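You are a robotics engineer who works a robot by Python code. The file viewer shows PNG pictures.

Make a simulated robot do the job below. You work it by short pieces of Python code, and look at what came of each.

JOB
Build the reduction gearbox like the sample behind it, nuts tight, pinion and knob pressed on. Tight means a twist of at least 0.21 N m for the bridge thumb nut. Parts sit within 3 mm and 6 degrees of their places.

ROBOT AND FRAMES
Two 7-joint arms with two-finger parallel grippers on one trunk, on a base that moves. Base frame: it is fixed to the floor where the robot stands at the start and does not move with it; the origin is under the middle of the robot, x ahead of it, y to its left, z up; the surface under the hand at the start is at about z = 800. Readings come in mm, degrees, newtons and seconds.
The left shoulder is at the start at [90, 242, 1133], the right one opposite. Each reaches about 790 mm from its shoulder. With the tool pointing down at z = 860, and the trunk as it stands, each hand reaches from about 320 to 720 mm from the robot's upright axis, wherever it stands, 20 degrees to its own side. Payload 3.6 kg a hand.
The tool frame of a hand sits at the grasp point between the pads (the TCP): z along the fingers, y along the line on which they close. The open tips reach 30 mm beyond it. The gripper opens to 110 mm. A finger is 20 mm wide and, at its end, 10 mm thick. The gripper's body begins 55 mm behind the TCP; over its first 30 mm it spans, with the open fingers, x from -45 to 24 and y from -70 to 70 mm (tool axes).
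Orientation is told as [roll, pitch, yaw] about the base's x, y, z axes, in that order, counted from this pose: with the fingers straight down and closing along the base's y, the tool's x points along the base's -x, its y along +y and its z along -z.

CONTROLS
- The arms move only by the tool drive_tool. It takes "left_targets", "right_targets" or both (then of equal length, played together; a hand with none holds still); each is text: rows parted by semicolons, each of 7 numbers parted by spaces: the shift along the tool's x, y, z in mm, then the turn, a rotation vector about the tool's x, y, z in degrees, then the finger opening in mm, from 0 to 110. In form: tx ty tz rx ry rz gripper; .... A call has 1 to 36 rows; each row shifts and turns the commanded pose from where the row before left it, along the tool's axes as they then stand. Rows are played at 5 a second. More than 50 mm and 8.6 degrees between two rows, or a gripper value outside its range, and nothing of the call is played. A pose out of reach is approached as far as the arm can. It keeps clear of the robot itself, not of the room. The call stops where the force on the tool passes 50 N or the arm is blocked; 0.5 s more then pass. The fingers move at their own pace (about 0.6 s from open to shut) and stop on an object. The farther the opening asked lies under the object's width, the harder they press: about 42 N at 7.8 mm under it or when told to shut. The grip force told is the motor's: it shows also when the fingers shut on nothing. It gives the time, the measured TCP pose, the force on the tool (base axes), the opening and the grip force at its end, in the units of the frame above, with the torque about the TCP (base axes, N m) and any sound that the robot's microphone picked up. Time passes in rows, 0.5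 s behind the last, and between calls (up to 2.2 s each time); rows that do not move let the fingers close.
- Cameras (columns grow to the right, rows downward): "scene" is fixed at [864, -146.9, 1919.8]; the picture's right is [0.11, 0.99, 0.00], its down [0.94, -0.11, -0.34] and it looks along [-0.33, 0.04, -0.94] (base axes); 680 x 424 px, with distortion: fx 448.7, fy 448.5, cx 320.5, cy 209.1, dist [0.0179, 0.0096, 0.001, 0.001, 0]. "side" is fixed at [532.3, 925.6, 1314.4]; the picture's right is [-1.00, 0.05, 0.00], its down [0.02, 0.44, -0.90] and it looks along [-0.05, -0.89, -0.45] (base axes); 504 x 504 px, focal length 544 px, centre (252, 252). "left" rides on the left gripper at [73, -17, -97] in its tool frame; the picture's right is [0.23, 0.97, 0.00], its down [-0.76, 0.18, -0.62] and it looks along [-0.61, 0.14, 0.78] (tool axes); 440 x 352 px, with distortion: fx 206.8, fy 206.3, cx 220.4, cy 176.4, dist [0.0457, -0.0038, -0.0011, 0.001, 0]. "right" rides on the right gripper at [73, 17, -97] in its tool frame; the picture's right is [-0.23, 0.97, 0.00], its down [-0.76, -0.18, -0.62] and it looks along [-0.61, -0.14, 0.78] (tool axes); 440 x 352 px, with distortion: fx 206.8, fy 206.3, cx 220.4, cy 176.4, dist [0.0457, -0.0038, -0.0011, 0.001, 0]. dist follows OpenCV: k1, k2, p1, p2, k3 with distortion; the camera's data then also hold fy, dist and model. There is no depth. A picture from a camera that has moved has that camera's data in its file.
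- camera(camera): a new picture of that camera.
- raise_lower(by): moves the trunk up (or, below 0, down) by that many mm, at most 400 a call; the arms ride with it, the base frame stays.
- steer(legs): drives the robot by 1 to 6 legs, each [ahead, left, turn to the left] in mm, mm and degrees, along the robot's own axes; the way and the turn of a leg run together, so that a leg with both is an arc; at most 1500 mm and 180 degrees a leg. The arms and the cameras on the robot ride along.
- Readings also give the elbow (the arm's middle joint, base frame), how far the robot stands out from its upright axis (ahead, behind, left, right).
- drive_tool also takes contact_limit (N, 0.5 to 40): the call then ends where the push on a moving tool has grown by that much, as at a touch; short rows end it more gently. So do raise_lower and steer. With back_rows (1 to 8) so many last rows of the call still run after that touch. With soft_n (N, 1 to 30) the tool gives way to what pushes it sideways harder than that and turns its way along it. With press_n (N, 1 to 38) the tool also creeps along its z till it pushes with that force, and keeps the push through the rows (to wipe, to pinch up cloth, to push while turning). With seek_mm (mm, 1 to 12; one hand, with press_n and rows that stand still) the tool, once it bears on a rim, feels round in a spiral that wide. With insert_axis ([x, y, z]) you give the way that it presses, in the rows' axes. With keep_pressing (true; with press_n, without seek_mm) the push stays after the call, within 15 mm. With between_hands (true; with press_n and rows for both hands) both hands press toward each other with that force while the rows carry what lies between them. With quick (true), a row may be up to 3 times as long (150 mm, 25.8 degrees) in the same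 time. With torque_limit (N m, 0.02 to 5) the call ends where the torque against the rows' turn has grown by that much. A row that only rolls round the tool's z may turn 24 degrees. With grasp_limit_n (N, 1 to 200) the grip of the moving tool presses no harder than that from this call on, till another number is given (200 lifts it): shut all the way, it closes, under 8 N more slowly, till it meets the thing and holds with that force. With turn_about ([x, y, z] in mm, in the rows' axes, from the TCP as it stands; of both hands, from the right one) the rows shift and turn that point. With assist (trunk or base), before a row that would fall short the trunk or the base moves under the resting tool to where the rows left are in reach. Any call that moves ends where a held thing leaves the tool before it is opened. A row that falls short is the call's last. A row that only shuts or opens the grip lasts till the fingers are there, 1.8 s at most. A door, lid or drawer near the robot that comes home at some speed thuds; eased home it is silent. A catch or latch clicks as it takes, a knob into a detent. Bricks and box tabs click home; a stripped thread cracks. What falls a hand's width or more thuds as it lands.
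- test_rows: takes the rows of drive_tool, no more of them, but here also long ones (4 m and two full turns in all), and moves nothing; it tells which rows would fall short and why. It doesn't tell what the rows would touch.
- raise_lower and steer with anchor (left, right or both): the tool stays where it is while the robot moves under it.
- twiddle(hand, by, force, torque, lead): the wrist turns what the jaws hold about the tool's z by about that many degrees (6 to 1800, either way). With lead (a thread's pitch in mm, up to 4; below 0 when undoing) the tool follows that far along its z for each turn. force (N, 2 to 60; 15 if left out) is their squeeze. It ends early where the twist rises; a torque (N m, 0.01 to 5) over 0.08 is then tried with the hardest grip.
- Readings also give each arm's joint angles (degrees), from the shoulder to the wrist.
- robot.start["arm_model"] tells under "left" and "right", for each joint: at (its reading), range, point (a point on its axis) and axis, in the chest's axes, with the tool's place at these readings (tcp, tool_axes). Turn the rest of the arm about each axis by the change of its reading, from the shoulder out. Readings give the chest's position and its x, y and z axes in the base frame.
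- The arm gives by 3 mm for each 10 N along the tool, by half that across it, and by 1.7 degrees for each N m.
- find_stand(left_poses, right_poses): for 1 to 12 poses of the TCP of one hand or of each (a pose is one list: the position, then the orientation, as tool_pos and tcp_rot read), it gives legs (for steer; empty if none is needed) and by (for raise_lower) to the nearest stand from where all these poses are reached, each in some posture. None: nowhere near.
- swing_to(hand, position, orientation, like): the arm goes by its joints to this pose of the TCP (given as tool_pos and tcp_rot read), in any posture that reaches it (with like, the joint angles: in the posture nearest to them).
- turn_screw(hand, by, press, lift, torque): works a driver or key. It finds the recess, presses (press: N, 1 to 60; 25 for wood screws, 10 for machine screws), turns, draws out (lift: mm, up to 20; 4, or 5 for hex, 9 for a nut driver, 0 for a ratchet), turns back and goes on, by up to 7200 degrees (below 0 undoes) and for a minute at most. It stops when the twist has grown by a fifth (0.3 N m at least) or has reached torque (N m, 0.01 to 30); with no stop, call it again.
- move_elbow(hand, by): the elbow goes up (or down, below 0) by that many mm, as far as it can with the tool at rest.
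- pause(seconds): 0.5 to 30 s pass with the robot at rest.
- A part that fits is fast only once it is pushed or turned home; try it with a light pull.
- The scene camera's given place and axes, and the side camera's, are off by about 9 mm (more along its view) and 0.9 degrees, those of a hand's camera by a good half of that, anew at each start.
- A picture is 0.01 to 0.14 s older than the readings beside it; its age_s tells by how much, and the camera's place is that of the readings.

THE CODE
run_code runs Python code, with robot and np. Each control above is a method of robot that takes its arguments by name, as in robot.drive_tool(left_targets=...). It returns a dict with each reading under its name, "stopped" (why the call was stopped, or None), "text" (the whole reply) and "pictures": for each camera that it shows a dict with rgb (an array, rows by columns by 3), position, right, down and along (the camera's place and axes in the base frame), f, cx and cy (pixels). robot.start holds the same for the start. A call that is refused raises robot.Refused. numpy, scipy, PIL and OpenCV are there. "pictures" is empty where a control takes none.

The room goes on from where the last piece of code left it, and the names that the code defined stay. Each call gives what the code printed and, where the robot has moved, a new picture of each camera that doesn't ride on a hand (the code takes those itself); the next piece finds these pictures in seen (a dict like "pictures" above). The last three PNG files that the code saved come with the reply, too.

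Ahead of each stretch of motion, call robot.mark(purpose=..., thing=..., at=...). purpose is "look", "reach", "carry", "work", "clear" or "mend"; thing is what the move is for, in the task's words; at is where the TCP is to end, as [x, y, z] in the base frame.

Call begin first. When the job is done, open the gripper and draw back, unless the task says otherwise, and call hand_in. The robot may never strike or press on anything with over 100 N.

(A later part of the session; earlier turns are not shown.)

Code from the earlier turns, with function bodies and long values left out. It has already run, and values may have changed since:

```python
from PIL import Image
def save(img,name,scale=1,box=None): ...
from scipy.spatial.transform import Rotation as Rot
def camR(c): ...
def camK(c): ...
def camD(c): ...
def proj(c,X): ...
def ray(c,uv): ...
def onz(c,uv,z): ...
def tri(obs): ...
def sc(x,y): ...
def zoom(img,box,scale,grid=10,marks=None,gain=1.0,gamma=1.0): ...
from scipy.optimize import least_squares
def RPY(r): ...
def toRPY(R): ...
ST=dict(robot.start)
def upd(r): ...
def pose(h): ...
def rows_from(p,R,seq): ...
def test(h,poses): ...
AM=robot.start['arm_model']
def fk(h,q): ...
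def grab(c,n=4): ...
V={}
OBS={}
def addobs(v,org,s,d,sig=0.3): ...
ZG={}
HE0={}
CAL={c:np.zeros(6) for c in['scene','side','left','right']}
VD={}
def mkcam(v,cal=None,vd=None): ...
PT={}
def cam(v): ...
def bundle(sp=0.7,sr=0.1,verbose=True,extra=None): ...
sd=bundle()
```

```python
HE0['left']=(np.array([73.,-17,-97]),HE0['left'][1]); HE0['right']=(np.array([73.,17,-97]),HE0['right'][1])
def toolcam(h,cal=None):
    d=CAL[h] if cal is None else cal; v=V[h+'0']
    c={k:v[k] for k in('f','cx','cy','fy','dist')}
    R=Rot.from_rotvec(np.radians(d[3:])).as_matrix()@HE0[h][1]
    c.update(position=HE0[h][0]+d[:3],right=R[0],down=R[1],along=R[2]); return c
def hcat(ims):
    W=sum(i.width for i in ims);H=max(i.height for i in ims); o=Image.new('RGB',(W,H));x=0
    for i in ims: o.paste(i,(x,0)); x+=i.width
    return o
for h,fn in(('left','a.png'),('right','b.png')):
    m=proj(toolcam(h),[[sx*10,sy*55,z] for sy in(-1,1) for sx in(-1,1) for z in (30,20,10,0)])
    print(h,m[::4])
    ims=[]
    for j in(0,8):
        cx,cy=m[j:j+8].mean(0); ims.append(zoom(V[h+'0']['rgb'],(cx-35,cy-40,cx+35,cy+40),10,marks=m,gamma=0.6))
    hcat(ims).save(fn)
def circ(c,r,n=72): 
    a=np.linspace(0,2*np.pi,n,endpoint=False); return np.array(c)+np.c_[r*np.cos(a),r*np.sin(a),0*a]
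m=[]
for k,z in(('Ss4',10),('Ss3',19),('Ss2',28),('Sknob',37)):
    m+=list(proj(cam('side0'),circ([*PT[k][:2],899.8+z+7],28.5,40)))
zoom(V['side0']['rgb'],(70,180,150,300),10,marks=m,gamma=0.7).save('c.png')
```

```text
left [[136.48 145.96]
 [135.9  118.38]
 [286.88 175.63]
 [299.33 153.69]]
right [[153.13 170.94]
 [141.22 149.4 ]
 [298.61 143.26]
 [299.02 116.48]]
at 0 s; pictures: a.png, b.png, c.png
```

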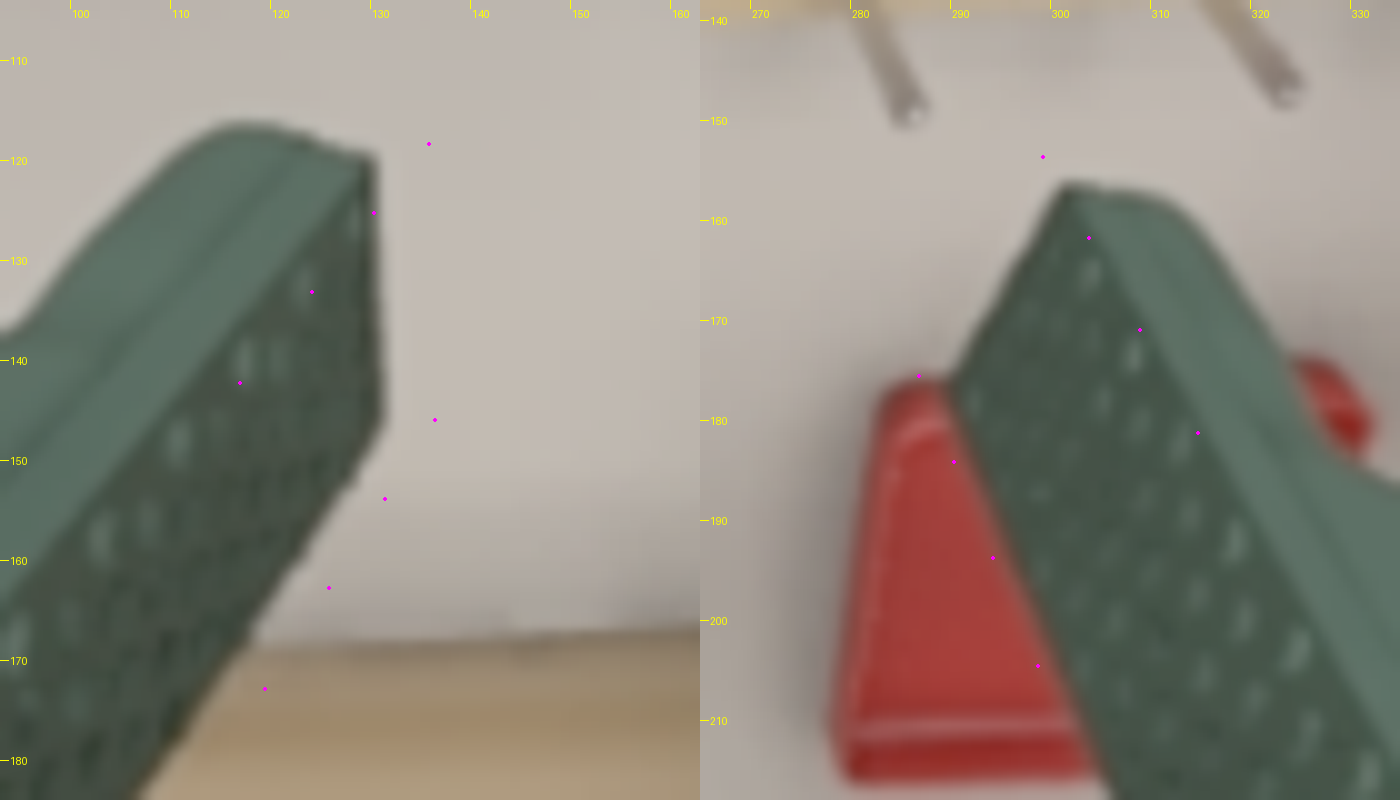

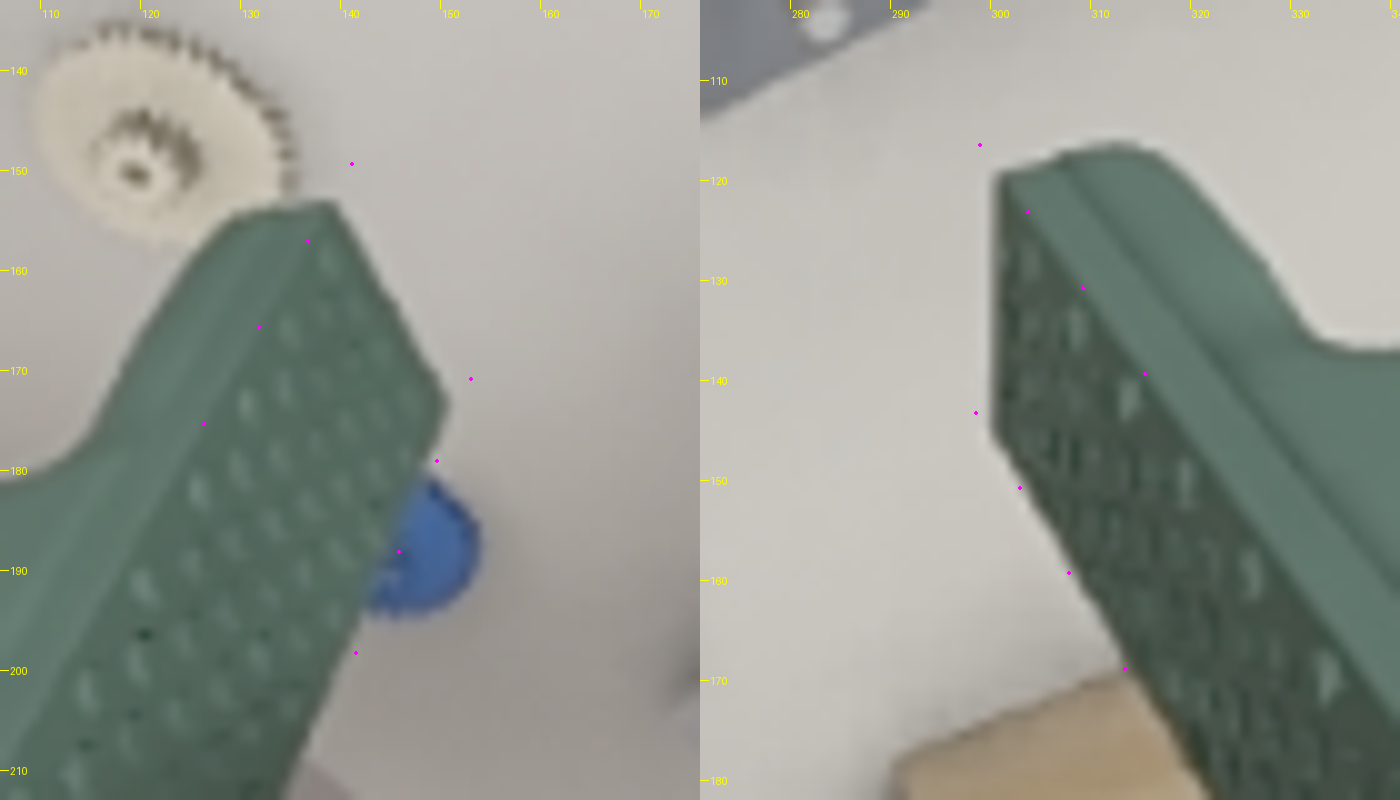

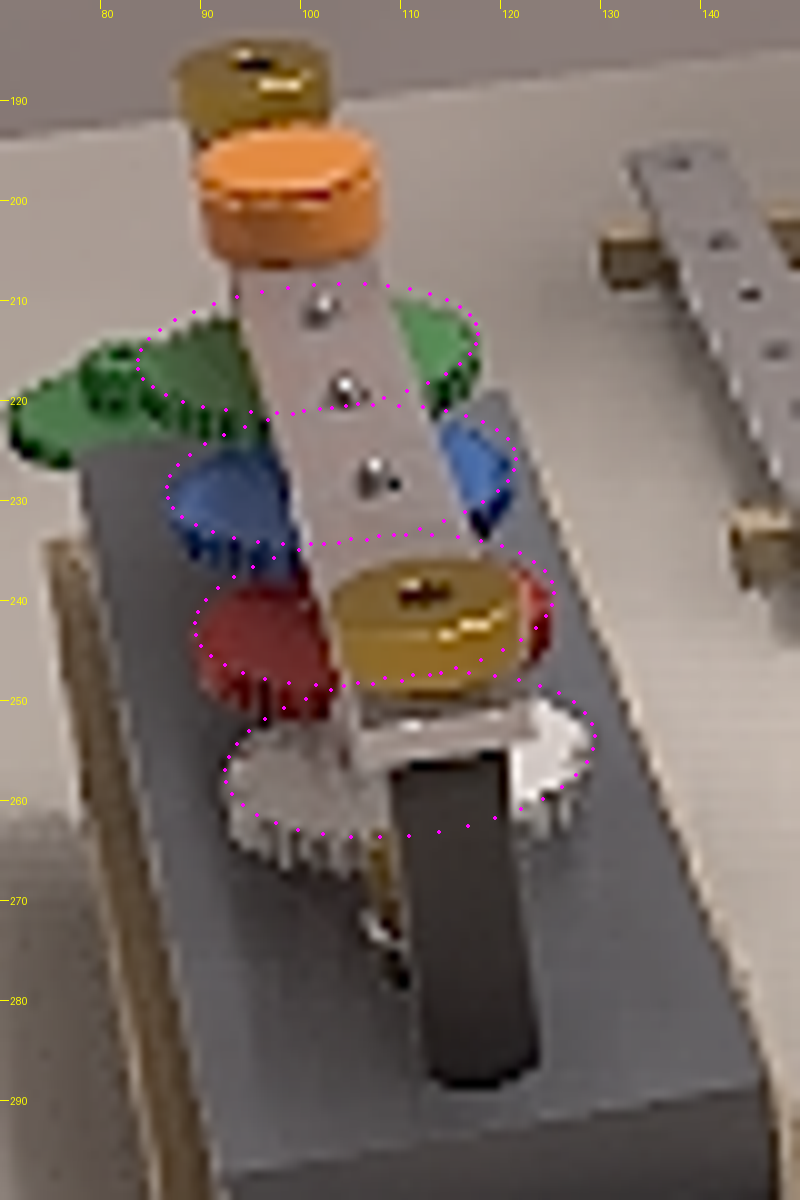

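```python
FO={'left':[((10,-54.9,30),(130.4,119.4)),((-10,-54.9,30),(131.5,146.6)),((10,54.9,30),(301.4,155.9)),((-10,54.9,30),(289.5,176.8))],
    'right':[((10,-55,30),(139.3,152.8)),((-10,-55,30),(151.0,173.4)),((10,55,30),(300.6,119.3)),((-10,55,30),(300.3,145.3))]}
def extra(cal,X):
    r=[]
    for h in FO:
        c=toolcam(h,cal[h]); r.append(((proj(c,[a for a,b in FO[h]])-np.array([b for a,b in FO[h]]))/0.5).ravel())
    return np.concatenate(r)
sd=bundle(extra=extra)
print(extra(CAL,None)*0.5)
for k in ['h1','h4','mot','scn0','motor','pinion','stud0','s1t','s1b','kbn0','white','knob']: print(k,PT[k],sd[k])
def ik(h,p,R,q0,Cp=Cp,CR=CR,w=0.02,lim=True):
    rg=np.array(AM[h]['range']); pc=CR.T@(np.array(p,float)-Cp); Rc=CR.T@R
    def f(q):
        a,b,_=fk(h,q); return np.r_[a-pc,Rot.from_matrix(b@Rc.T).as_rotvec(degrees=True)*3,w*(q-q0)]
    q0=np.array(q0,float)
    s=least_squares(f,np.clip(q0,rg[:,0]+1,rg[:,1]-1),bounds=(rg[:,0],rg[:,1]) if lim else (-np.inf,np.inf))
    return s.x,np.linalg.norm(s.fun[:6])
for h,ps in (('right',[[482,-489,850],[433,91,880]]),('left',[[567,153,832],[433,91,880],[474,451,900],[475,-47,900],[352,0,835],[288,335,835]])):
    for p in ps:
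        for yaw in(-75,-45,-15,17,45,75,107):
            q,e=ik(h,p,RPY([0,0,yaw]),AM[h]['at'],lim=False); print(h,p,yaw,np.round(q),round(e,1))
```

```text
scene [ 2.49  3.06 11.17 -0.26 -0.4  -0.11] +- [3.38 2.97 3.12 0.17 0.15 0.12]
side [ 5.99 -7.22 -8.35  0.37 -0.51  0.08] +- [2.2  3.23 1.96 0.09 0.12 0.12]
left [-2.27  2.1   9.42 -0.09 -0.15  0.02] +- [0.49 0.44 0.43 0.2  0.15 0.11]
right [ 0.8   1.73  2.8   0.47 -0.09  0.  ] +- [0.5  0.5  0.47 0.19 0.17 0.12]
left0 rms 0.10 [-0.31 -0.05  0.28 -0.    0.02  0.03] []
right0 rms 0.09 [ 0.2   0.11 -0.32  0.   -0.03 -0.01] []
side0 rms 0.15  []
scene0 rms 0.13  []
[ 0.3  -0.77  0.37  0.81  0.19 -0.88 -0.98  0.95 -0.27 -0.48  0.41  0.67  0.03 -0.65 -0.16  0.56]
h1 [476.65 -46.3  823.65] [1.   0.75 1.43]
h4 [445.47  57.06 823.65] [0.96 0.76 1.43]
mot [434.78  91.66 823.65] [0.98 0.78 1.43]
scn0 [ 471.39 -132.97  801.35] [1.11 0.92 1.59]
motor [ 482.62 -489.86  828.84] [1.47 2.2  2.02]
pinion [569.2  153.58 809.09] [1.23 0.95 1.67]
stud0 [492.6  -99.6  896.03] [0.97 0.76 1.28]
s1t [528.79 281.03 892.61] [1.16 1.17 1.28]
s1b [529.28 281.86 827.12] [1.23 1.22 1.46]
kbn0 [430.37 210.61 803.45] [1.09 1.03 1.54]
white [353.17  -0.5  815.44] [1.15 1.07 1.6 ]
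knob [323.15 116.5  811.41] [1.16 1.13 1.71]
right [482, -489, 850] -75 [ 102.   73. -108.   88. -114.   86. -115.] 0.0
right [482, -489, 850] -45 [ 103.   73. -110.   88. -114.   86. -145.] 0.0
right [482, -489, 850] -15 [ 105.   73. -112.   88. -113.   85. -175.] 0.0
right [482, -489, 850] 17 [ 106.   72. -114.   88. -112.   84. -206.] 0.0
right [482, -489, 850] 45 [ 108.   72. -115.   88. -111.   84. -234.] 0.0
right [482, -489, 850] 75 [ 109.   72. -117.   88. -111.   83. -264.] 0.0
right [482, -489, 850] 107 [ 110.   72. -119.   88. -110.   83. -296.] 0.0
right [433, 91, 880] -75 [  89.   -3.  -88.   85. -138.  111.  -53.] 0.0
right [433, 91, 880] -45 [  93.   -3.  -93.   85. -131.  105.  -80.] 0.0
right [433, 91, 880] -15 [  97.   -3.  -97.   85. -125.  100. -107.] 0.0
right [433, 91, 880] 17 [ 100.   -4. -100.   85. -120.   96. -137.] 0.0
right [433, 91, 880] 45 [ 102.   -4. -102.   85. -117.   93. -164.] 0.0
right [433, 91, 880] 75 [ 103.   -5. -104.   85. -114.   91. -193.] 0.0
right [433, 91, 880] 107 [ 105.   -5. -106.   85. -111.   89. -224.] 0.0
left [567, 153, 832] -75 [ 90.  28. -94.  80. 111. -96.   7.] 0.0
left [567, 153, 832] -45 [ 92.  28. -97.  80. 112. -93.  36.] 0.0
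left [567, 153, 832] -15 [  95.   28. -100.   80.  113.  -91.   65.] 0.0
left [567, 153, 832] 17 [  97.   27. -104.   80.  114.  -87.   96.] 0.0
left [567, 153, 832] 45 [  99.   26. -108.   80.  116.  -84.  123.] 0.0
left [567, 153, 832] 75 [ 102.   25. -113.   80.  118.  -81.  151.] 0.0
left [567, 153, 832] 107 [ 106.   24. -119.   80.  121.  -75.  181.] 0.0
left [433, 91, 880] -75 [  92.   30.  -91.  113.  114. -107.   42.] 0.0
left [433, 91, 880] -45 [  95.   30.  -95.  113.  114. -102.   71.] 0.0
left [433, 91, 880] -15 [ 99.  30. -99. 113. 114. -98.  99.] 0.0
left [433, 91, 880] 17 [ 102.   29. -103.  113.  114.  -93.  129.] 0.0
left [433, 91, 880] 45 [ 106.   28. -107.  113.  114.  -89.  156.] 0.0
left [433, 91, 880] 75 [ 109.   27. -111.  113.  114.  -84.  184.] 0.0
left [433, 91, 880] 107 [ 114.   25. -116.  113.  115.  -78.  214.] 0.0
left [474, 451, 900] -75 [102.  75. -99.  98. 119. -99. -22.] 0.0
left [474, 451, 900] -45 [ 104.   75. -101.   98.  119.  -98.    8.] 0.0
left [474, 451, 900] -15 [ 106.   75. -104.   98.  120.  -97.   37.] 0.0
left [474, 451, 900] 17 [ 108.   74. -106.   98.  120.  -96.   69.] 0.0
left [474, 451, 900] 45 [ 110.   74. -109.   98.  120.  -95.   97.] 0.0
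left [474, 451, 900] 75 [ 112.   74. -111.   98.  120.  -95.  126.] 0.0
left [474, 451, 900] 107 [ 115.   74. -114.   98.  120.  -94.  158.] 0.0
left [475, -47, 900] -75 [  95.    4.  -91.   85.  118. -107.   40.] 0.0
left [475, -47, 900] -45 [  99.    4.  -95.   85.  120. -102.   68.] 0.0
left [475, -47, 900] -15 [102.   3. -99.  85. 121. -97.  96.] 0.0
left [475, -47, 900] 17 [ 106.    2. -104.   85.  124.  -92.  125.] 0.0
left [475, -47, 900] 45 [ 110.    1. -109.   85.  126.  -86.  150.] 0.0
left [475, -47, 900] 75 [ 115.   -1. -116.   85.  130.  -78.  176.] 0.0
left [475, -47, 900] 107 [ 124.   -6. -127.   85.  139.  -67.  199.] 0.0
left [352, 0, 835] -75 [  88.   13.  -98.  115.  105. -103.   61.] 0.0
left [352, 0, 835] -45 [  90.   13. -101.  115.  105. -100.   90.] 0.0
left [352, 0, 835] -15 [  93.   12. -103.  115.  105.  -96.  119.] 0.0
left [352, 0, 835] 17 [  95.   12. -106.  115.  105.  -93.  150.] 0.0
left [352, 0, 835] 45 [  98.   11. -108.  115.  105.  -89.  177.] 0.0
left [352, 0, 835] 75 [ 100.   10. -110.  115.  105.  -86.  206.] 0.0
left [352, 0, 835] 107 [ 103.    9. -113.  115.  105.  -82.  237.] 0.0
left [288, 335, 835] -75 [ 104.   89. -121.  144.   91.  -87.    9.] 0.0
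left [288, 335, 835] -45 [ 104.   89. -121.  144.   91.  -87.   39.] 0.0
left [288, 335, 835] -15 [ 104.   89. -121.  144.   91.  -87.   69.] 0.0
left [288, 335, 835] 17 [ 104.   89. -121.  144.   91.  -87.  101.] 0.0
left [288, 335, 835] 45 [ 104.   89. -121.  144.   91.  -87.  129.] 0.0
left [288, 335, 835] 75 [ 104.   89. -121.  144.   91.  -87.  159.] 0.0
left [288, 335, 835] 107 [ 104.   89. -121.  144.   91.  -87.  191.] 0.0
at 0 s; pictures: none, as the robot has not moved
```

```python
from scipy.spatial.transform import Slerp
CMD={h:[*pose(h),110.] for h in('left','right')}
LOG=[]
def Y(yaw,pitch=0,roll=0): return RPY([roll,pitch,yaw])
def dense(start,wps,rad):
    # wps: list of (p,R or None,g or None); rounded polyline -> dense samples
    Ps=[np.array(start[0],float)]+[np.array(w[0],float) for w in wps]
    Rs=[start[1]]; Gs=[start[2]]
    for w in wps:
        Rs.append(Rs[-1] if w[1] is None else w[1]); Gs.append(Gs[-1] if w[2] is None else w[2])
    n=len(wps); sl=Slerp(range(n+1),Rot.from_matrix(Rs))
    L=[max(np.linalg.norm(Ps[i+1]-Ps[i]),1e-6) for i in range(n)]
    lin=lambda s:np.array([np.interp(s,range(n+1),[p[k] for p in Ps]) for k in range(3)])
    ss=np.linspace(0,n,n*200+1); out=lin(ss).T
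    for i in range(1,n):
        r=rad[i-1] if hasattr(rad,'__len__') else rad
        a=min(r,L[i-1]*0.5)/L[i-1]; b=min(r,L[i]*0.5)/L[i]
        if r<=0: continue
        A=lin(i-a);B=lin(i+b)
        for j in np.where((ss>i-a)&(ss<i+b))[0]:
            t=0.5*(ss[j]-i+a)/a if ss[j]<i else 0.5+0.5*(ss[j]-i)/b
            out[j]=(1-t)**2*A+2*t*(1-t)*Ps[i]+t*t*B
    return out,sl(ss),np.interp(ss,range(n+1),Gs)
def cost(D,v,w):
    dp=np.linalg.norm(np.diff(D[0],axis=0),axis=1); da=np.degrees((D[1][:-1].inv()*D[1][1:]).magnitude())
    return np.r_[0,np.cumsum(np.maximum(np.maximum(dp/v,da/w),np.abs(np.diff(D[2]))/40)+1e-9)]
def sample(D,c,n,ramp=2.0):
    t=(np.arange(n)+0.5); sp=np.minimum(1,np.minimum(t,n-t)/ramp); s=np.cumsum(sp)/sp.sum()*c[-1]
    idx=np.interp(s,c,np.arange(len(c))); sl=Slerp(np.arange(len(c)),D[1]); idx=np.clip(idx,0,len(c)-1)
    return [(np.array([np.interp(i,np.arange(len(c)),D[0][:,k]) for k in range(3)]),sl(i).as_matrix(),float(np.interp(i,np.arange(len(c)),D[2]))) for i in idx]
def plan(v=42,w=7.5,rad=35,ramp=2.0,**hands):
    Ds={h:dense(CMD[h],wp,rad) for h,wp in hands.items()}; cs={h:cost(Ds[h],v,w) for h in Ds}
    n=int(np.ceil(max(c[-1] for c in cs.values())+ramp))
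    return {h:sample(Ds[h],cs[h],n,ramp) for h in Ds}
def report(r,hs=('left','right')):
    print('t',r.get('t'),'stopped:',r['stopped'])
    for h in hs:
        print(h,'pos',ST[h+'_tool_pos'],'rot',ST[h+'_tcp_rot'],'err',pose(h)[0]-CMD[h][0],'F',ST[h+'_wrist_force'],'T',ST[h+'_torque'],'open',ST[h+'_opening'],'grip',ST[h+'_grasp_force'],'q',np.round(ST[h+'_joint angles']).tolist())
    known=('t','left_','right_','trunk','robot x','stands','chest')
    for l in r['text'].split('\n'):
        if not(l.startswith(known[1:]) or l.startswith('t:')): print('  >',l)
def play(seqs,quiet=False,**kw):
    a={h+'_targets':rows_from(CMD[h][0],CMD[h][1],s) for h,s in seqs.items()}
    r=upd(robot.drive_tool(**a,**kw))
    for h,s in seqs.items():
        CMD[h]=[np.array(s[-1][0],float),s[-1][1],s[-1][2]]
    LOG.append(({h:list(CMD[h]) for h in CMD},{k:v for k,v in r.items() if k!='pictures'}))
    if not quiet: report(r,list(seqs))
    return r
def check(seqs):
    a={h+'_targets':rows_from(CMD[h][0],CMD[h][1],s) for h,s in seqs.items()}
    return robot.test_rows(**a)['text']
def go(v=42,w=7.5,rad=35,ramp=2.0,opts={},**hands):
    s=plan(v,w,rad,ramp,**hands); t=check(s)
    if 'every row is in reach' not in t: print('NOT MOVED:',t); return None
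    return play(s,**opts)
def resync(h):
    CMD[h][0],CMD[h][1]=pose(h)
robot.mark(purpose='reach',thing='motor (right hand) and pinion (left hand)',at=[482.6,-489.9,852])
r=go(right=[([482.6,-489.9,925],Y(-40),50)],left=[([569.2,153.6,905],Y(17),45)])
print(r['text'])
V['left1']=grab('left'); V['right1']=grab('right')
for h in('left','right'):
    v=V[h+'1']; print(h,v['tR'].T@(v['position']-v['tp']))
zoom(V['left1']['rgb'],(0,0,440,260),3,20,marks=proj(cam('left1'),list(PT.values()))).save('a.png')
zoom(V['right1']['rgb'],(0,0,440,260),3,20,marks=proj(cam('right1'),list(PT.values()))).save('b.png')
```

```text
t 3.7 stopped: None
right pos [481.4, -490.6, 925.3] rot [-0.1, 0.2, -40.0] err [-1.2 -0.7  0.3] F [-0.2, -0.3, -0.1] T [-0.01, 0.02, 0.02] open 50.0 grip 0.1 q [113.0, 75.0, -108.0, 90.0, -118.0, 101.0, -156.0]
left pos [570.4, 153.0, 904.5] rot [0.1, -0.4, 17.2] err [ 1.2 -0.6 -0.5] F [-0.3, 0.3, -0.2] T [0.01, -0.02, -0.03] open 44.9 grip 0.1 q [103.0, 28.0, -100.0, 83.0, 122.0, -97.0, 101.0]
  > left joints allow a turn about the tool's z of: [300.0, -100.0]
  > right joints allow a turn about the tool's z of: [330.0, -10.0]
t: 3.7
left_tool_pos: [570.4, 153.0, 904.5]
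left_tcp_rot: [0.1, -0.4, 17.2]
left_wrist_force: [-0.3, 0.3, -0.2]
left_torque: [0.01, -0.02, -0.03]
left_opening: 44.9
left_grasp_force: 0.1
left_joint angles: [103.1, 28.5, -99.9, 82.9, 122.1, -97.4, 100.9]
left_elbow: [376.7, 365.6, 1138.4]
right_tool_pos: [481.4, -490.6, 925.3]
right_tcp_rot: [-0.1, 0.2, -40.0]
right_wrist_force: [-0.2, -0.3, -0.1]
right_torque: [-0.01, 0.02, 0.02]
right_opening: 50.0
right_grasp_force: 0.1
right_joint angles: [113.2, 74.7, -107.9, 90.1, -118.0, 100.9, -156.4]
right_elbow: [200.3, -536.6, 1147.1]
left joints allow a turn about the tool's z of: [300.0, -100.0]
right joints allow a turn about the tool's z of: [330.0, -10.0]
trunk travel left (down, up): [-250.0, 513.0]
robot x, y, heading: [-0.2, -2.3, 0.1]
stands out: [624.0, 277.0, 436.0, 596.0]
chest position: [71.6, -0.4, 1136.7]
chest axes: [[0.9805, 0.0, -0.1966], [0.0, 1.0, 0.0001], [0.1966, -0.0001, 0.9805]]
left [ 73.26 -16.83 -96.64]
right [ 71.58  18.77 -97.88]
at 4 s; pictures: scene, side, a.png, b.png
```

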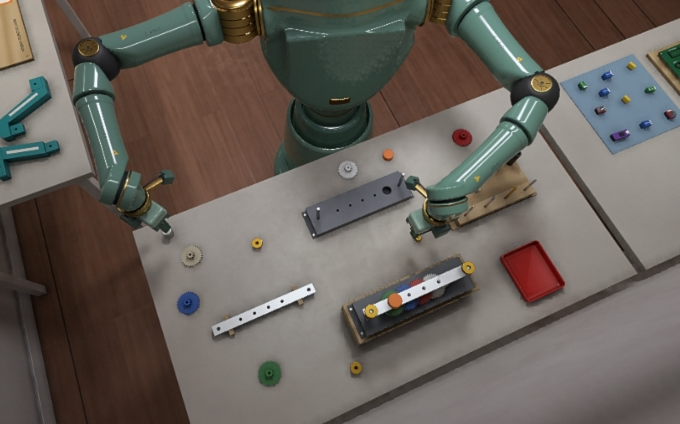

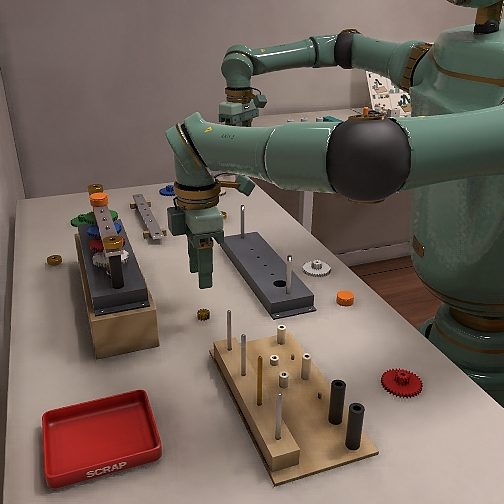

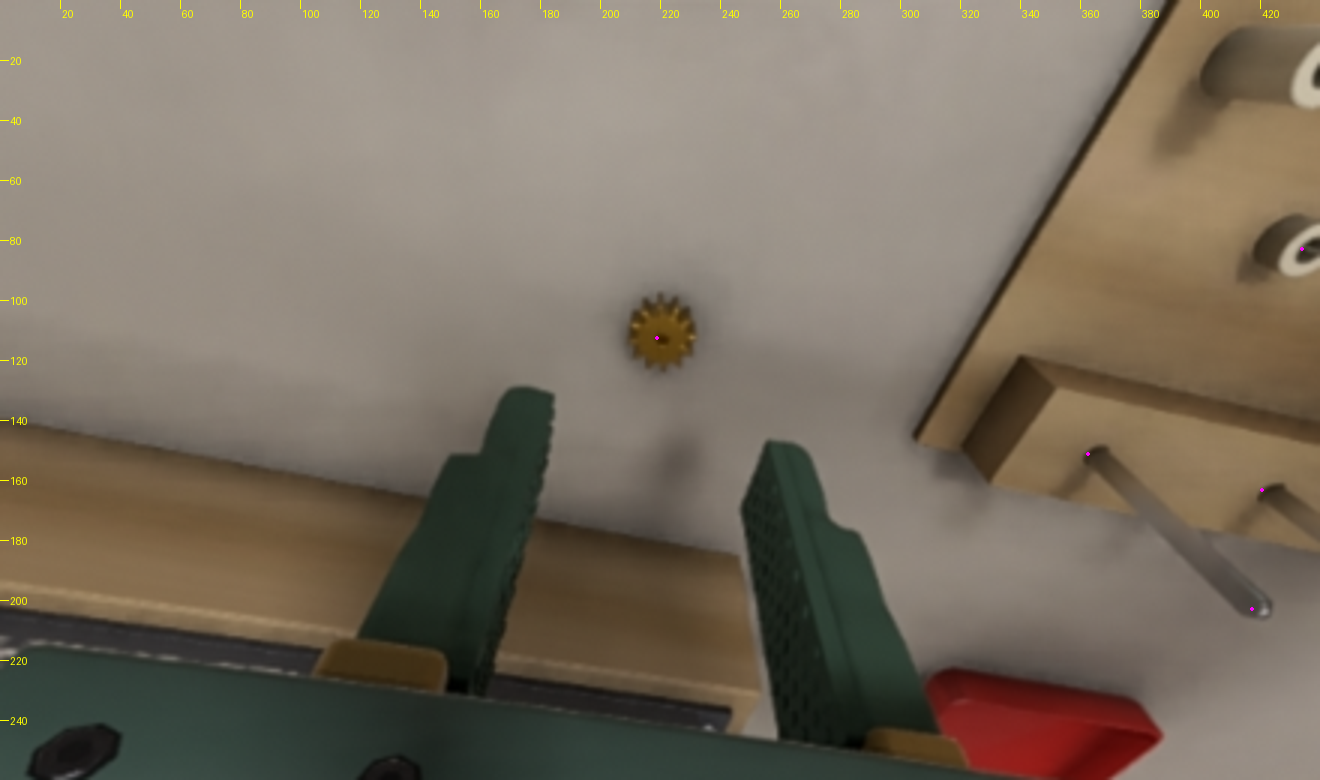

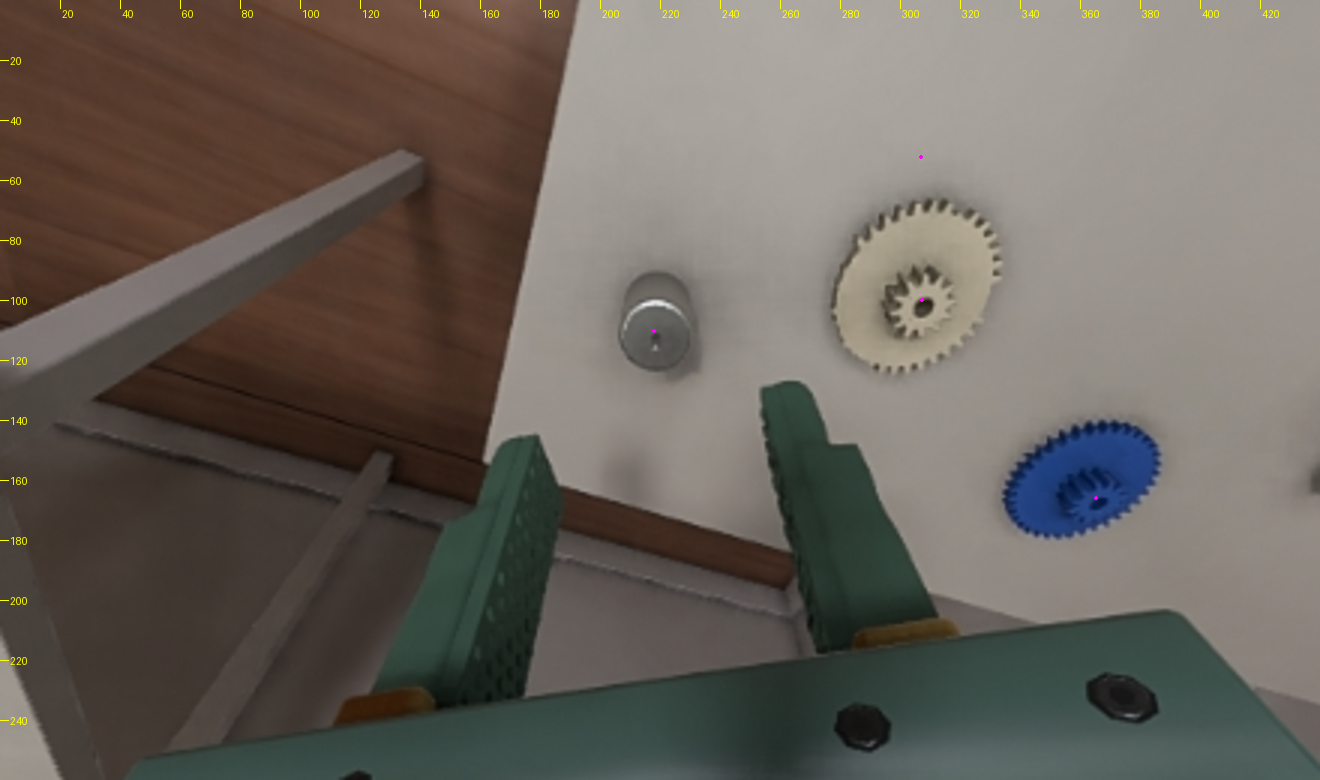

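```python
zoom(V['right1']['rgb'],(195,55,400,190),7).save('a.png')
hcat([zoom(V['left1']['rgb'],(170,85,270,185),8),zoom(V['left1']['rgb'],(340,130,440,230),6)]).save('b.png')
V['scene1']=grab('scene');V['side1']=grab('side')
hcat([zoom(V['scene1']['rgb'],(445,120,480,155),14),zoom(V['side1']['rgb'],(375,360,430,405),12)]).save('c.png')
```

```text
at 4 s; pictures: a.png, b.png, c.png
```

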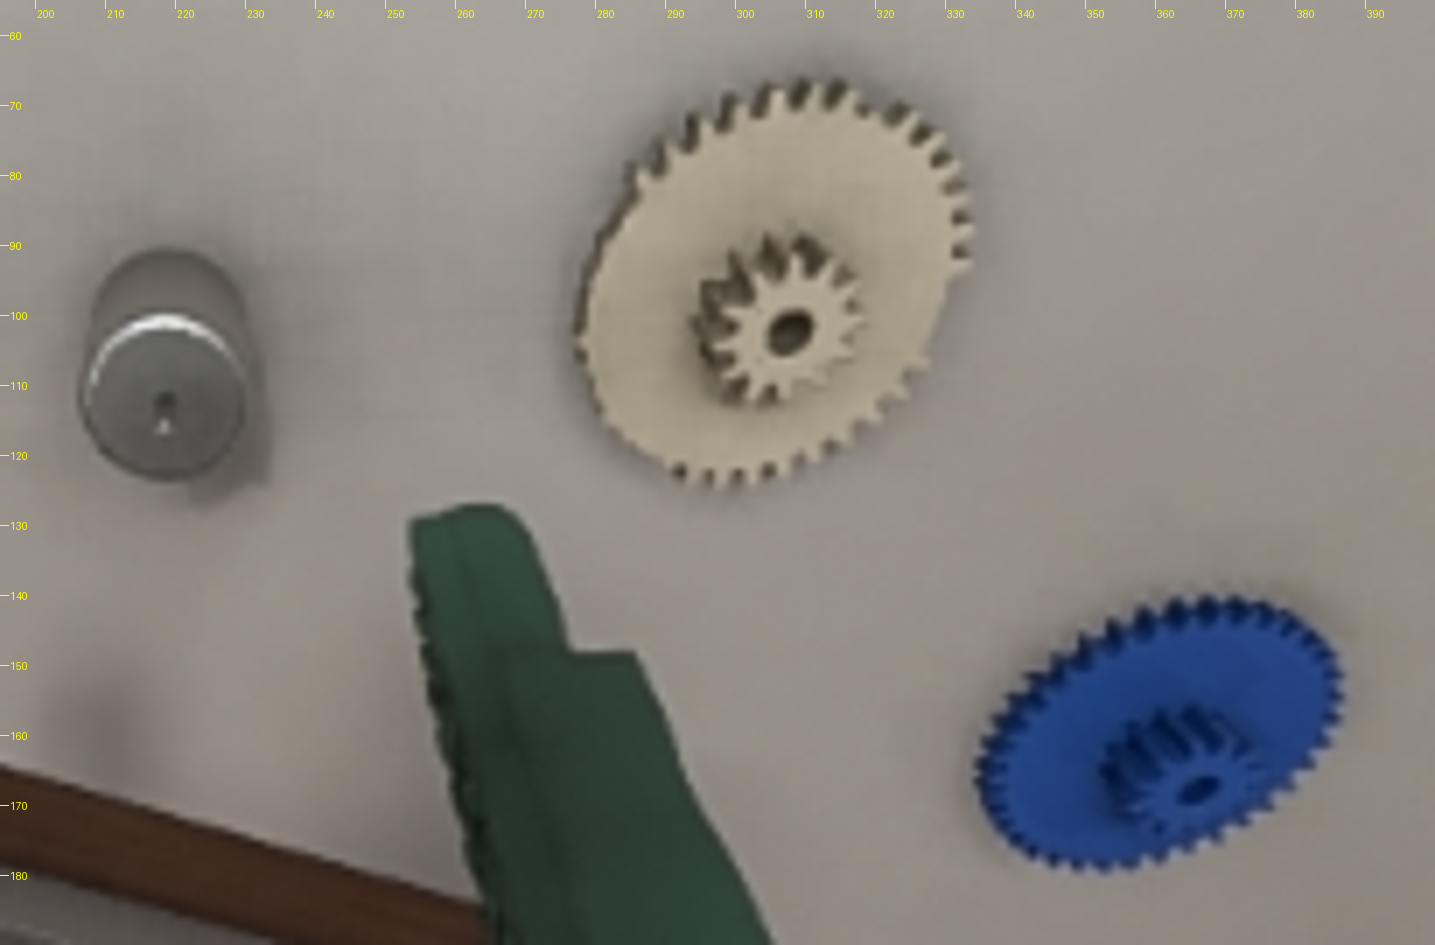

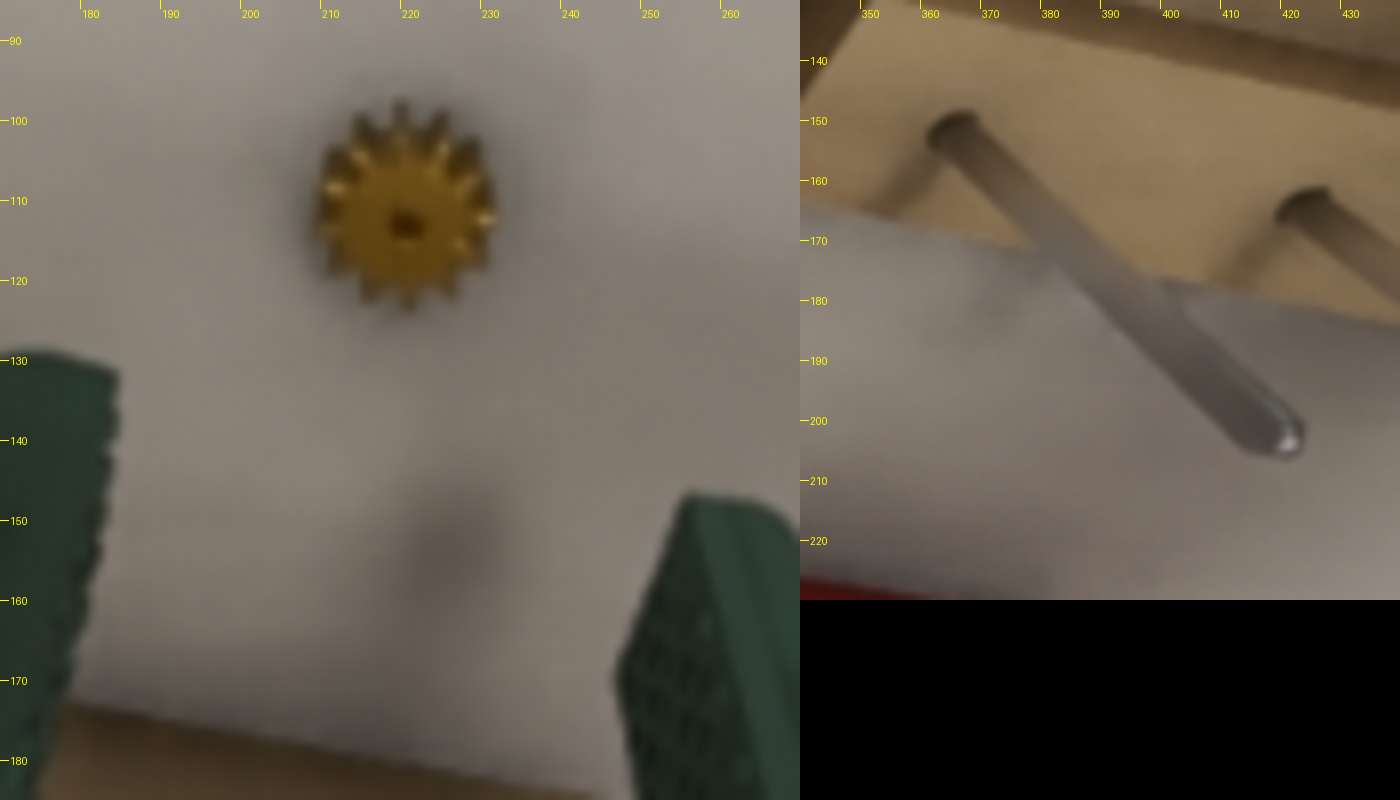

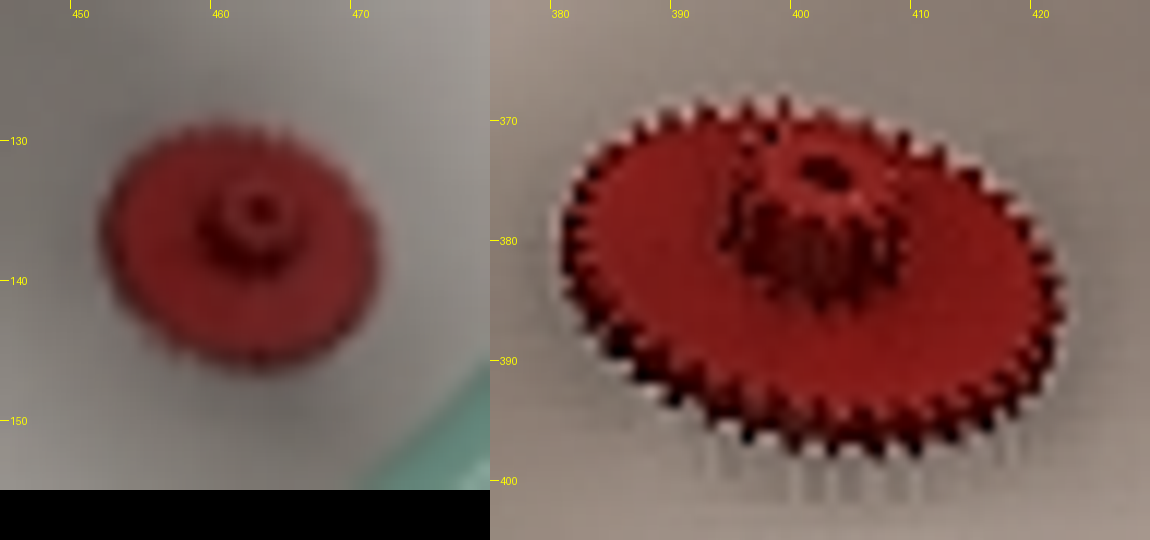

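```python
def nomR(s):
    a=np.array([-73,17*s,0.]);a/=np.linalg.norm(a); e=np.radians(38.51)
    al=a*np.sin(e)+np.array([0,0,np.cos(e)]); rt=np.array([a[1],-a[0],0]); return np.array([rt,np.cross(al,rt),al])
HE0['left']=(HE0['left'][0],nomR(1)); HE0['right']=(HE0['right'][0],nomR(-1)); print(HE0)
def fuse(v,cmd=None):
    h=v['name']; cR=(HE0[h][1].T@camR(v)).T; cp=v['position']-cR@HE0[h][0]
    v.setdefault('rd',(v['tp'],v['tR'])); v['cm']=(cp,cR); v['cmd']=cmd
    L=[v['rd'],v['cm']]+([cmd] if cmd is not None else [])
    v['tp']=np.mean([l[0] for l in L],0); v['tR']=Rot.from_matrix([l[1] for l in L]).mean().as_matrix()
def tpose(v,vd=None):
    if isinstance(v,str): vd=VD.get(v); v=V[v]
    if vd is None: return v['tp'],v['tR']
    return v['tp']+vd[:3],Rot.from_rotvec(np.radians(vd[3:])).as_matrix()@v['tR']
def mkcam(v,cal=None,vd=None):
    n=v['name']; d=CAL[n] if cal is None else cal
    c={k:v[k] for k in('f','cx','cy','fy','dist') if k in v}
    dR=Rot.from_rotvec(np.radians(d[3:])).as_matrix()
    if n in('left','right'):
        tp,tR=tpose(v,vd); pos=tp+tR@(HE0[n][0]+d[:3]); R=dR@HE0[n][1]@tR.T
    else: pos=v['position']+d[:3]; R=dR@camR(v)
    c.update(position=pos,right=R[0],down=R[1],along=R[2]); return c
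for h in('left','right'):
    fuse(V[h+'0']); fuse(V[h+'1'],tuple(CMD[h][:2]))
def snap(h,name,usecmd=True):
    V[name]=grab(h,3)
    if h in('left','right'): fuse(V[name],tuple(CMD[h][:2]) if usecmd else None)
    return V[name]
addobs('right1',(195,55),7,dict(motor=(165,400),beige=(791,333),blue=(1199,789)))
addobs('left1',(170,85),8,dict(pinion=(406,224)))
addobs('left1',(340,130),6,dict(s1b=(155,138),s2b=(505,213),s1t=(488,441)),0.6)
addobs('scene0',(445,120),14,dict(red=(262,210))); addobs('side0',(375,360),12,dict(red=(336,174)),0.4)
FO['left']+=[((9.6,-22.45,30),(184.8,131.3)),((9.6,22.45,30),(255.6,146.3)),((-9.6,22.45,30),(246.6,169.3))]
FO['right']+=[((9.6,25,30),(253.4,129.3))]
for h in FO: FO[h]=[((np.sign(a[0])*9.6,a[1],a[2]),b) for a,b in FO[h]]
sd=bundle(0.6,0.12,extra=extra)
print(extra(CAL,None)*0.5)
for k in ['h1','h4','mot','scn0','motor','pinion','stud0','s1t','s1b','kbn0','white','red']: print(k,PT[k],sd[k])
for v,k in(('left1','pinion'),('right1','motor')):
    tp,tR=tpose(v); print(v,tp,toRPY(tR),tR.T@(PT[k]-tp),PT[k]-tp)
m=list(proj(cam('right1'),circ(PT['motor'],12,36)))+list(proj(cam('right1'),circ([*PT['motor'][:2],797.5],12,36)))+list(proj(cam('right1'),[PT['motor']+[0,0,z] for z in(5,10,15)]))
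zoom(V['right1']['rgb'],(195,80,245,135),14,marks=m).save('a.png')
```

```text
{'left': (array([ 73., -17., -97.]), array([[ 0.23,  0.97,  0.  ],
       [-0.76,  0.18, -0.62],
       [-0.61,  0.14,  0.78]])), 'right': (array([ 73.,  17., -97.]), array([[-0.23,  0.97,  0.  ],
       [-0.76, -0.18, -0.62],
       [-0.61, -0.14,  0.78]]))}
scene [ 2.69  2.9  12.78 -0.25 -0.41 -0.05] +- [3.05 2.83 1.87 0.16 0.13 0.08]
side [ 4.84 -5.86 -7.89  0.39 -0.46  0.11] +- [1.6  1.99 1.8  0.09 0.09 0.1 ]
left [-2.67  2.11  9.79 -0.14 -0.1   0.17] +- [0.43 0.38 0.38 0.18 0.14 0.1 ]
right [ 0.59  1.24  2.69  0.35 -0.07  0.12] +- [0.43 0.42 0.43 0.17 0.14 0.11]
left0 rms 0.09 [-0.21  0.14  0.61  0.07 -0.01  0.03] []
right0 rms 0.10 [-0.07  0.12  0.02 -0.01 -0.05 -0.05] []
side0 rms 0.15  []
scene0 rms 0.14  []
right1 rms 0.07 [ 0.15  0.31 -0.13  0.01  0.01  0.02] []
left1 rms 0.40 [ 0.05 -0.53 -0.55 -0.11  0.    0.03] [('s2b', [-0.1, -0.8])]
[ 0.08 -0.21  0.11  0.34  0.31 -0.29 -0.41  0.72  0.98 -0.05 -0.47 -0.33 -0.59 -0.05  0.06 -0.07  0.22  0.26  0.23 -0.16  0.01 -0.01 -0.66  0.1 ]
h1 [476.37 -46.05 823.33] [0.6  0.51 0.82]
h4 [445.05  57.48 823.33] [0.59 0.55 0.82]
mot [434.3   92.12 823.33] [0.64 0.61 0.82]
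scn0 [ 471.12 -132.9   801.06] [0.71 0.6  0.97]
motor [ 482.38 -490.62  827.87] [0.75 0.96 1.58]
pinion [568.89 154.18 808.77] [0.69 0.57 0.99]
stud0 [492.43 -99.49 895.86] [0.61 0.54 0.84]
s1t [528.07 281.74 892.5 ] [0.67 0.83 0.7 ]
s1b [528.78 282.93 827.19] [0.75 0.84 0.79]
kbn0 [429.77 211.28 803.32] [0.74 0.79 0.88]
white [352.64  -0.33 815.05] [0.84 0.91 0.86]
red [289.22 336.51 815.05] [1.01 1.14 0.86]
left1 [569.92 152.71 903.98] [-0.03 -0.22 17.17] [ 0.92  1.77 95.2 ] [ -1.03   1.48 -95.21]
right1 [ 482.74 -490.    925.44] [ -0.08   0.09 -39.98] [-0.28 -0.57 97.57] [ -0.36  -0.62 -97.57]
at 4 s; pictures: a.png
```

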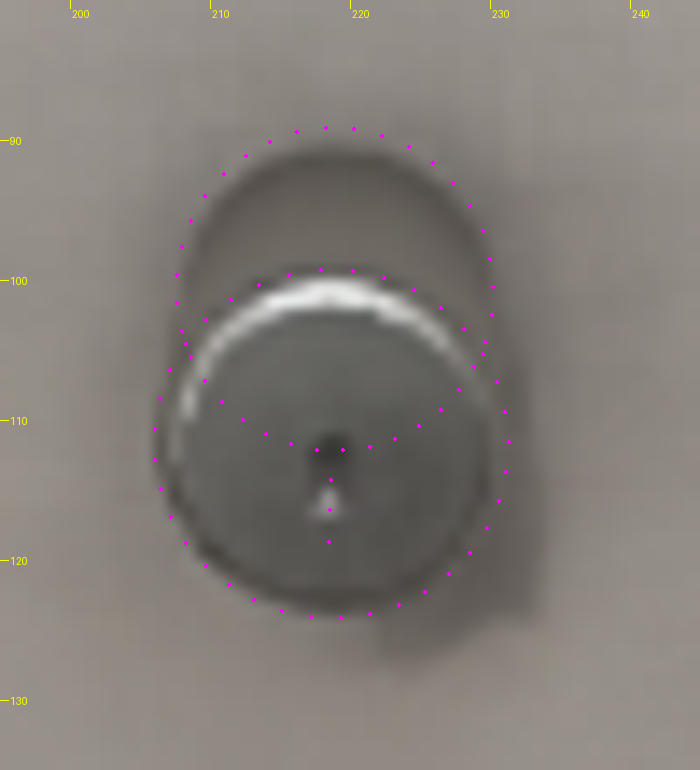

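```python
ims=[]
for v,b in(('right0',(395,0,430,30)),('left0',(168,30,203,60))):
    m=list(proj(cam(v),circ(PT['mot'],12.4,36)))+list(proj(cam(v),circ(PT['mot']-[0,0,21],12.4,18)))
    ims.append(zoom(V[v]['rgb'],b,18,marks=m,gamma=0.6))
hcat(ims).save('a.png')
U=PT['stud1']-PT['stud0'];U[2]=0;U/=np.linalg.norm(U); W=np.array([U[1],-U[0],0]); print(U,W,np.degrees(np.arctan2(W[1],W[0])))
zs=PT['h1'][2]+70
sm=np.array([*(PT['Ss4']+U*36)[:2],zs]); print(sm,PT['Ss4'],PT['Snut0'])
m=list(proj(cam('left0'),circ(sm+[0,0,8],12,24)))+list(proj(cam('left0'),circ(sm+[0,0,20],10.5,24)))+list(proj(cam('left0'),circ(PT['Snut1']*[1,1,0]+[0,0,zs],8,24)))+list(proj(cam('left0'),circ(PT['Ss4']*[1,1,0]+[0,0,zs+17],28.5,48)))
zoom(V['left0']['rgb'],(165,195,230,240),18,marks=m,gamma=0.8).save('b.png')
```

```text
[-0.29  0.96  0.  ] [0.96 0.29 0.  ] 16.7547839099121
[701.66 173.78 893.33] [712.04 139.31 959.05] [759.82 -17.67 970.69]
at 4 s; pictures: a.png, b.png
```

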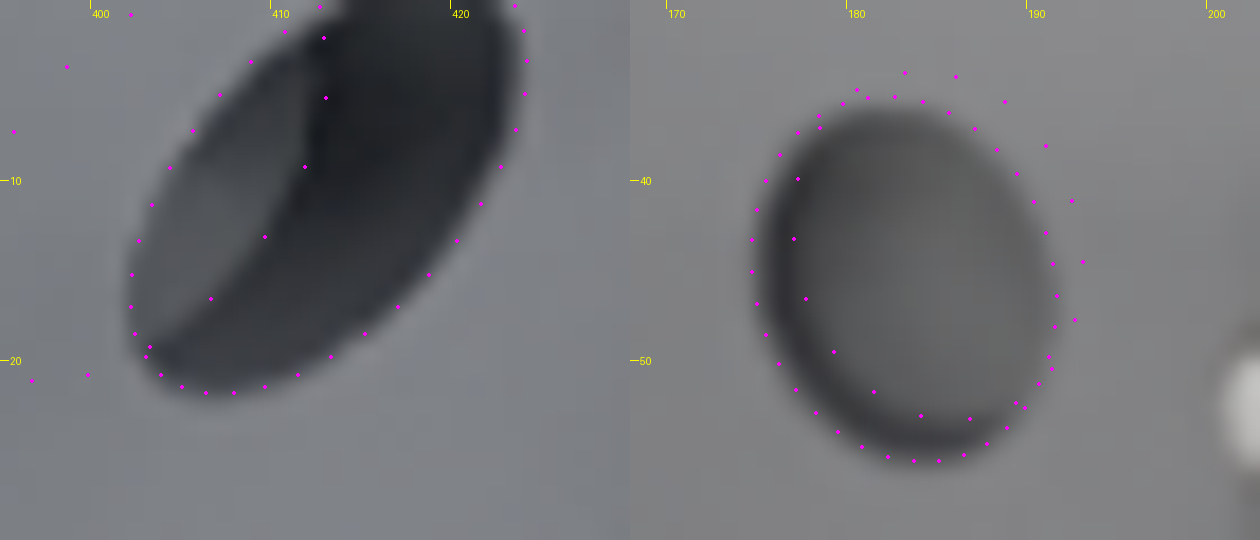

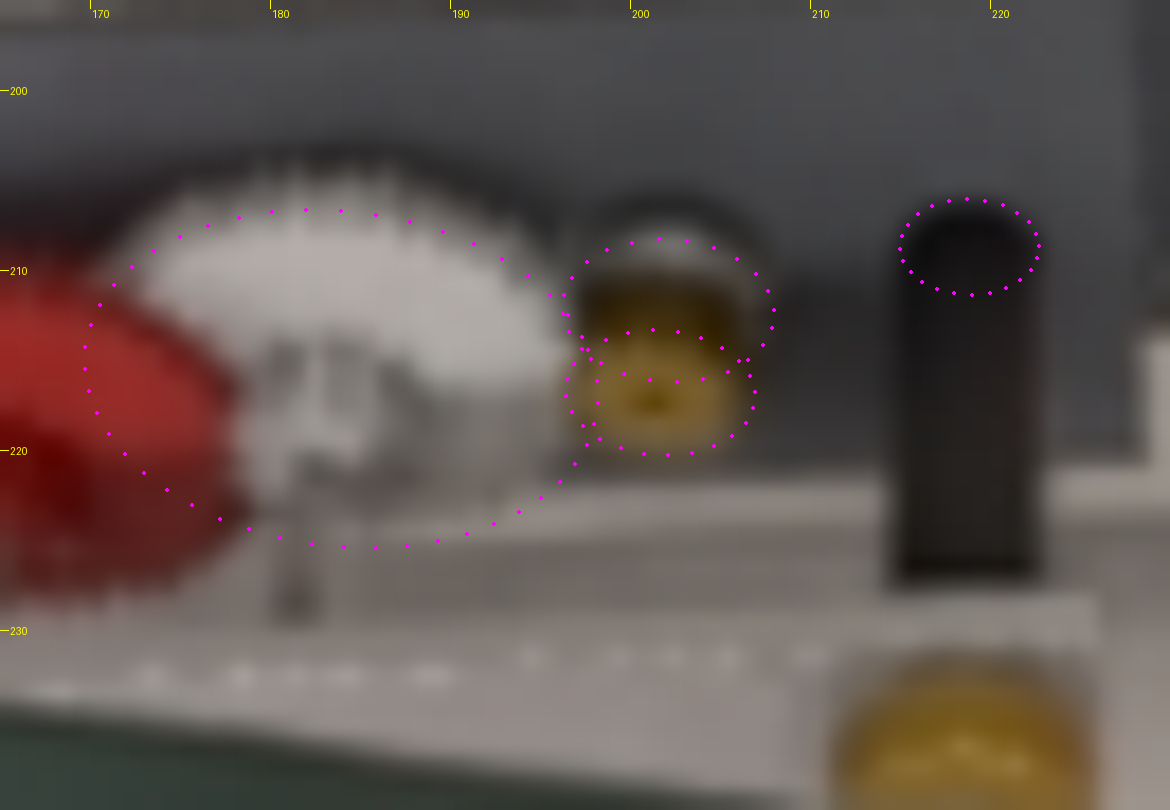

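```python
def anchor(h,v): CMD[h][0],CMD[h][1]=tpose(v)
anchor('left','left1');anchor('right','right1')
robot.mark(purpose='reach',thing='motor and pinion',at=[482.4,-490.6,850.5])
r=go(v=22,right=[([*PT['motor'][:2],850.5],Y(-40),36)],left=[([*PT['pinion'][:2],829.5],Y(17),34)])
snap('left','left2');snap('right','right2')
def axis_marks(h,zs=(30,),r=None):
    c=toolcam(h); m=list(proj(c,[[0,0,z] for z in zs]))
    if r: m+=list(proj(c,circ([0,0,zs[0]],r,24)))
    return m
a=zoom(V['left2']['rgb'],(170,110,270,210),7,marks=axis_marks('left',(829.5-808.8,),10.5),gamma=0.7)
b=zoom(V['right2']['rgb'],(170,110,270,210),7,marks=axis_marks('right',(850.5-827.5,850.5-837.5),12),gamma=0.7)
hcat([a,b]).save('a.png')
```

```text
t 5.8 stopped: None
right pos [482.9, -489.6, 851.9] rot [0.0, -0.1, -39.9] err [0.52 1.02 1.4 ] F [0.4, 0.5, 0.4] T [0.03, 0.0, -0.01] open 36.0 grip 0.1 q [102.0, 73.0, -108.0, 88.0, -114.0, 87.0, -151.0]
left pos [568.7, 153.2, 830.2] rot [0.2, 0.0, 17.1] err [-0.19 -0.98  0.7 ] F [0.0, 0.5, 0.5] T [0.0, -0.01, -0.04] open 34.3 grip 0.0 q [95.0, 27.0, -101.0, 80.0, 113.0, -90.0, 97.0]
  > left joints allow a turn about the tool's z of: [270.0, -80.0]
  > right joints allow a turn about the tool's z of: [320.0, -20.0]
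at 6 s; pictures: scene, side, a.png
```

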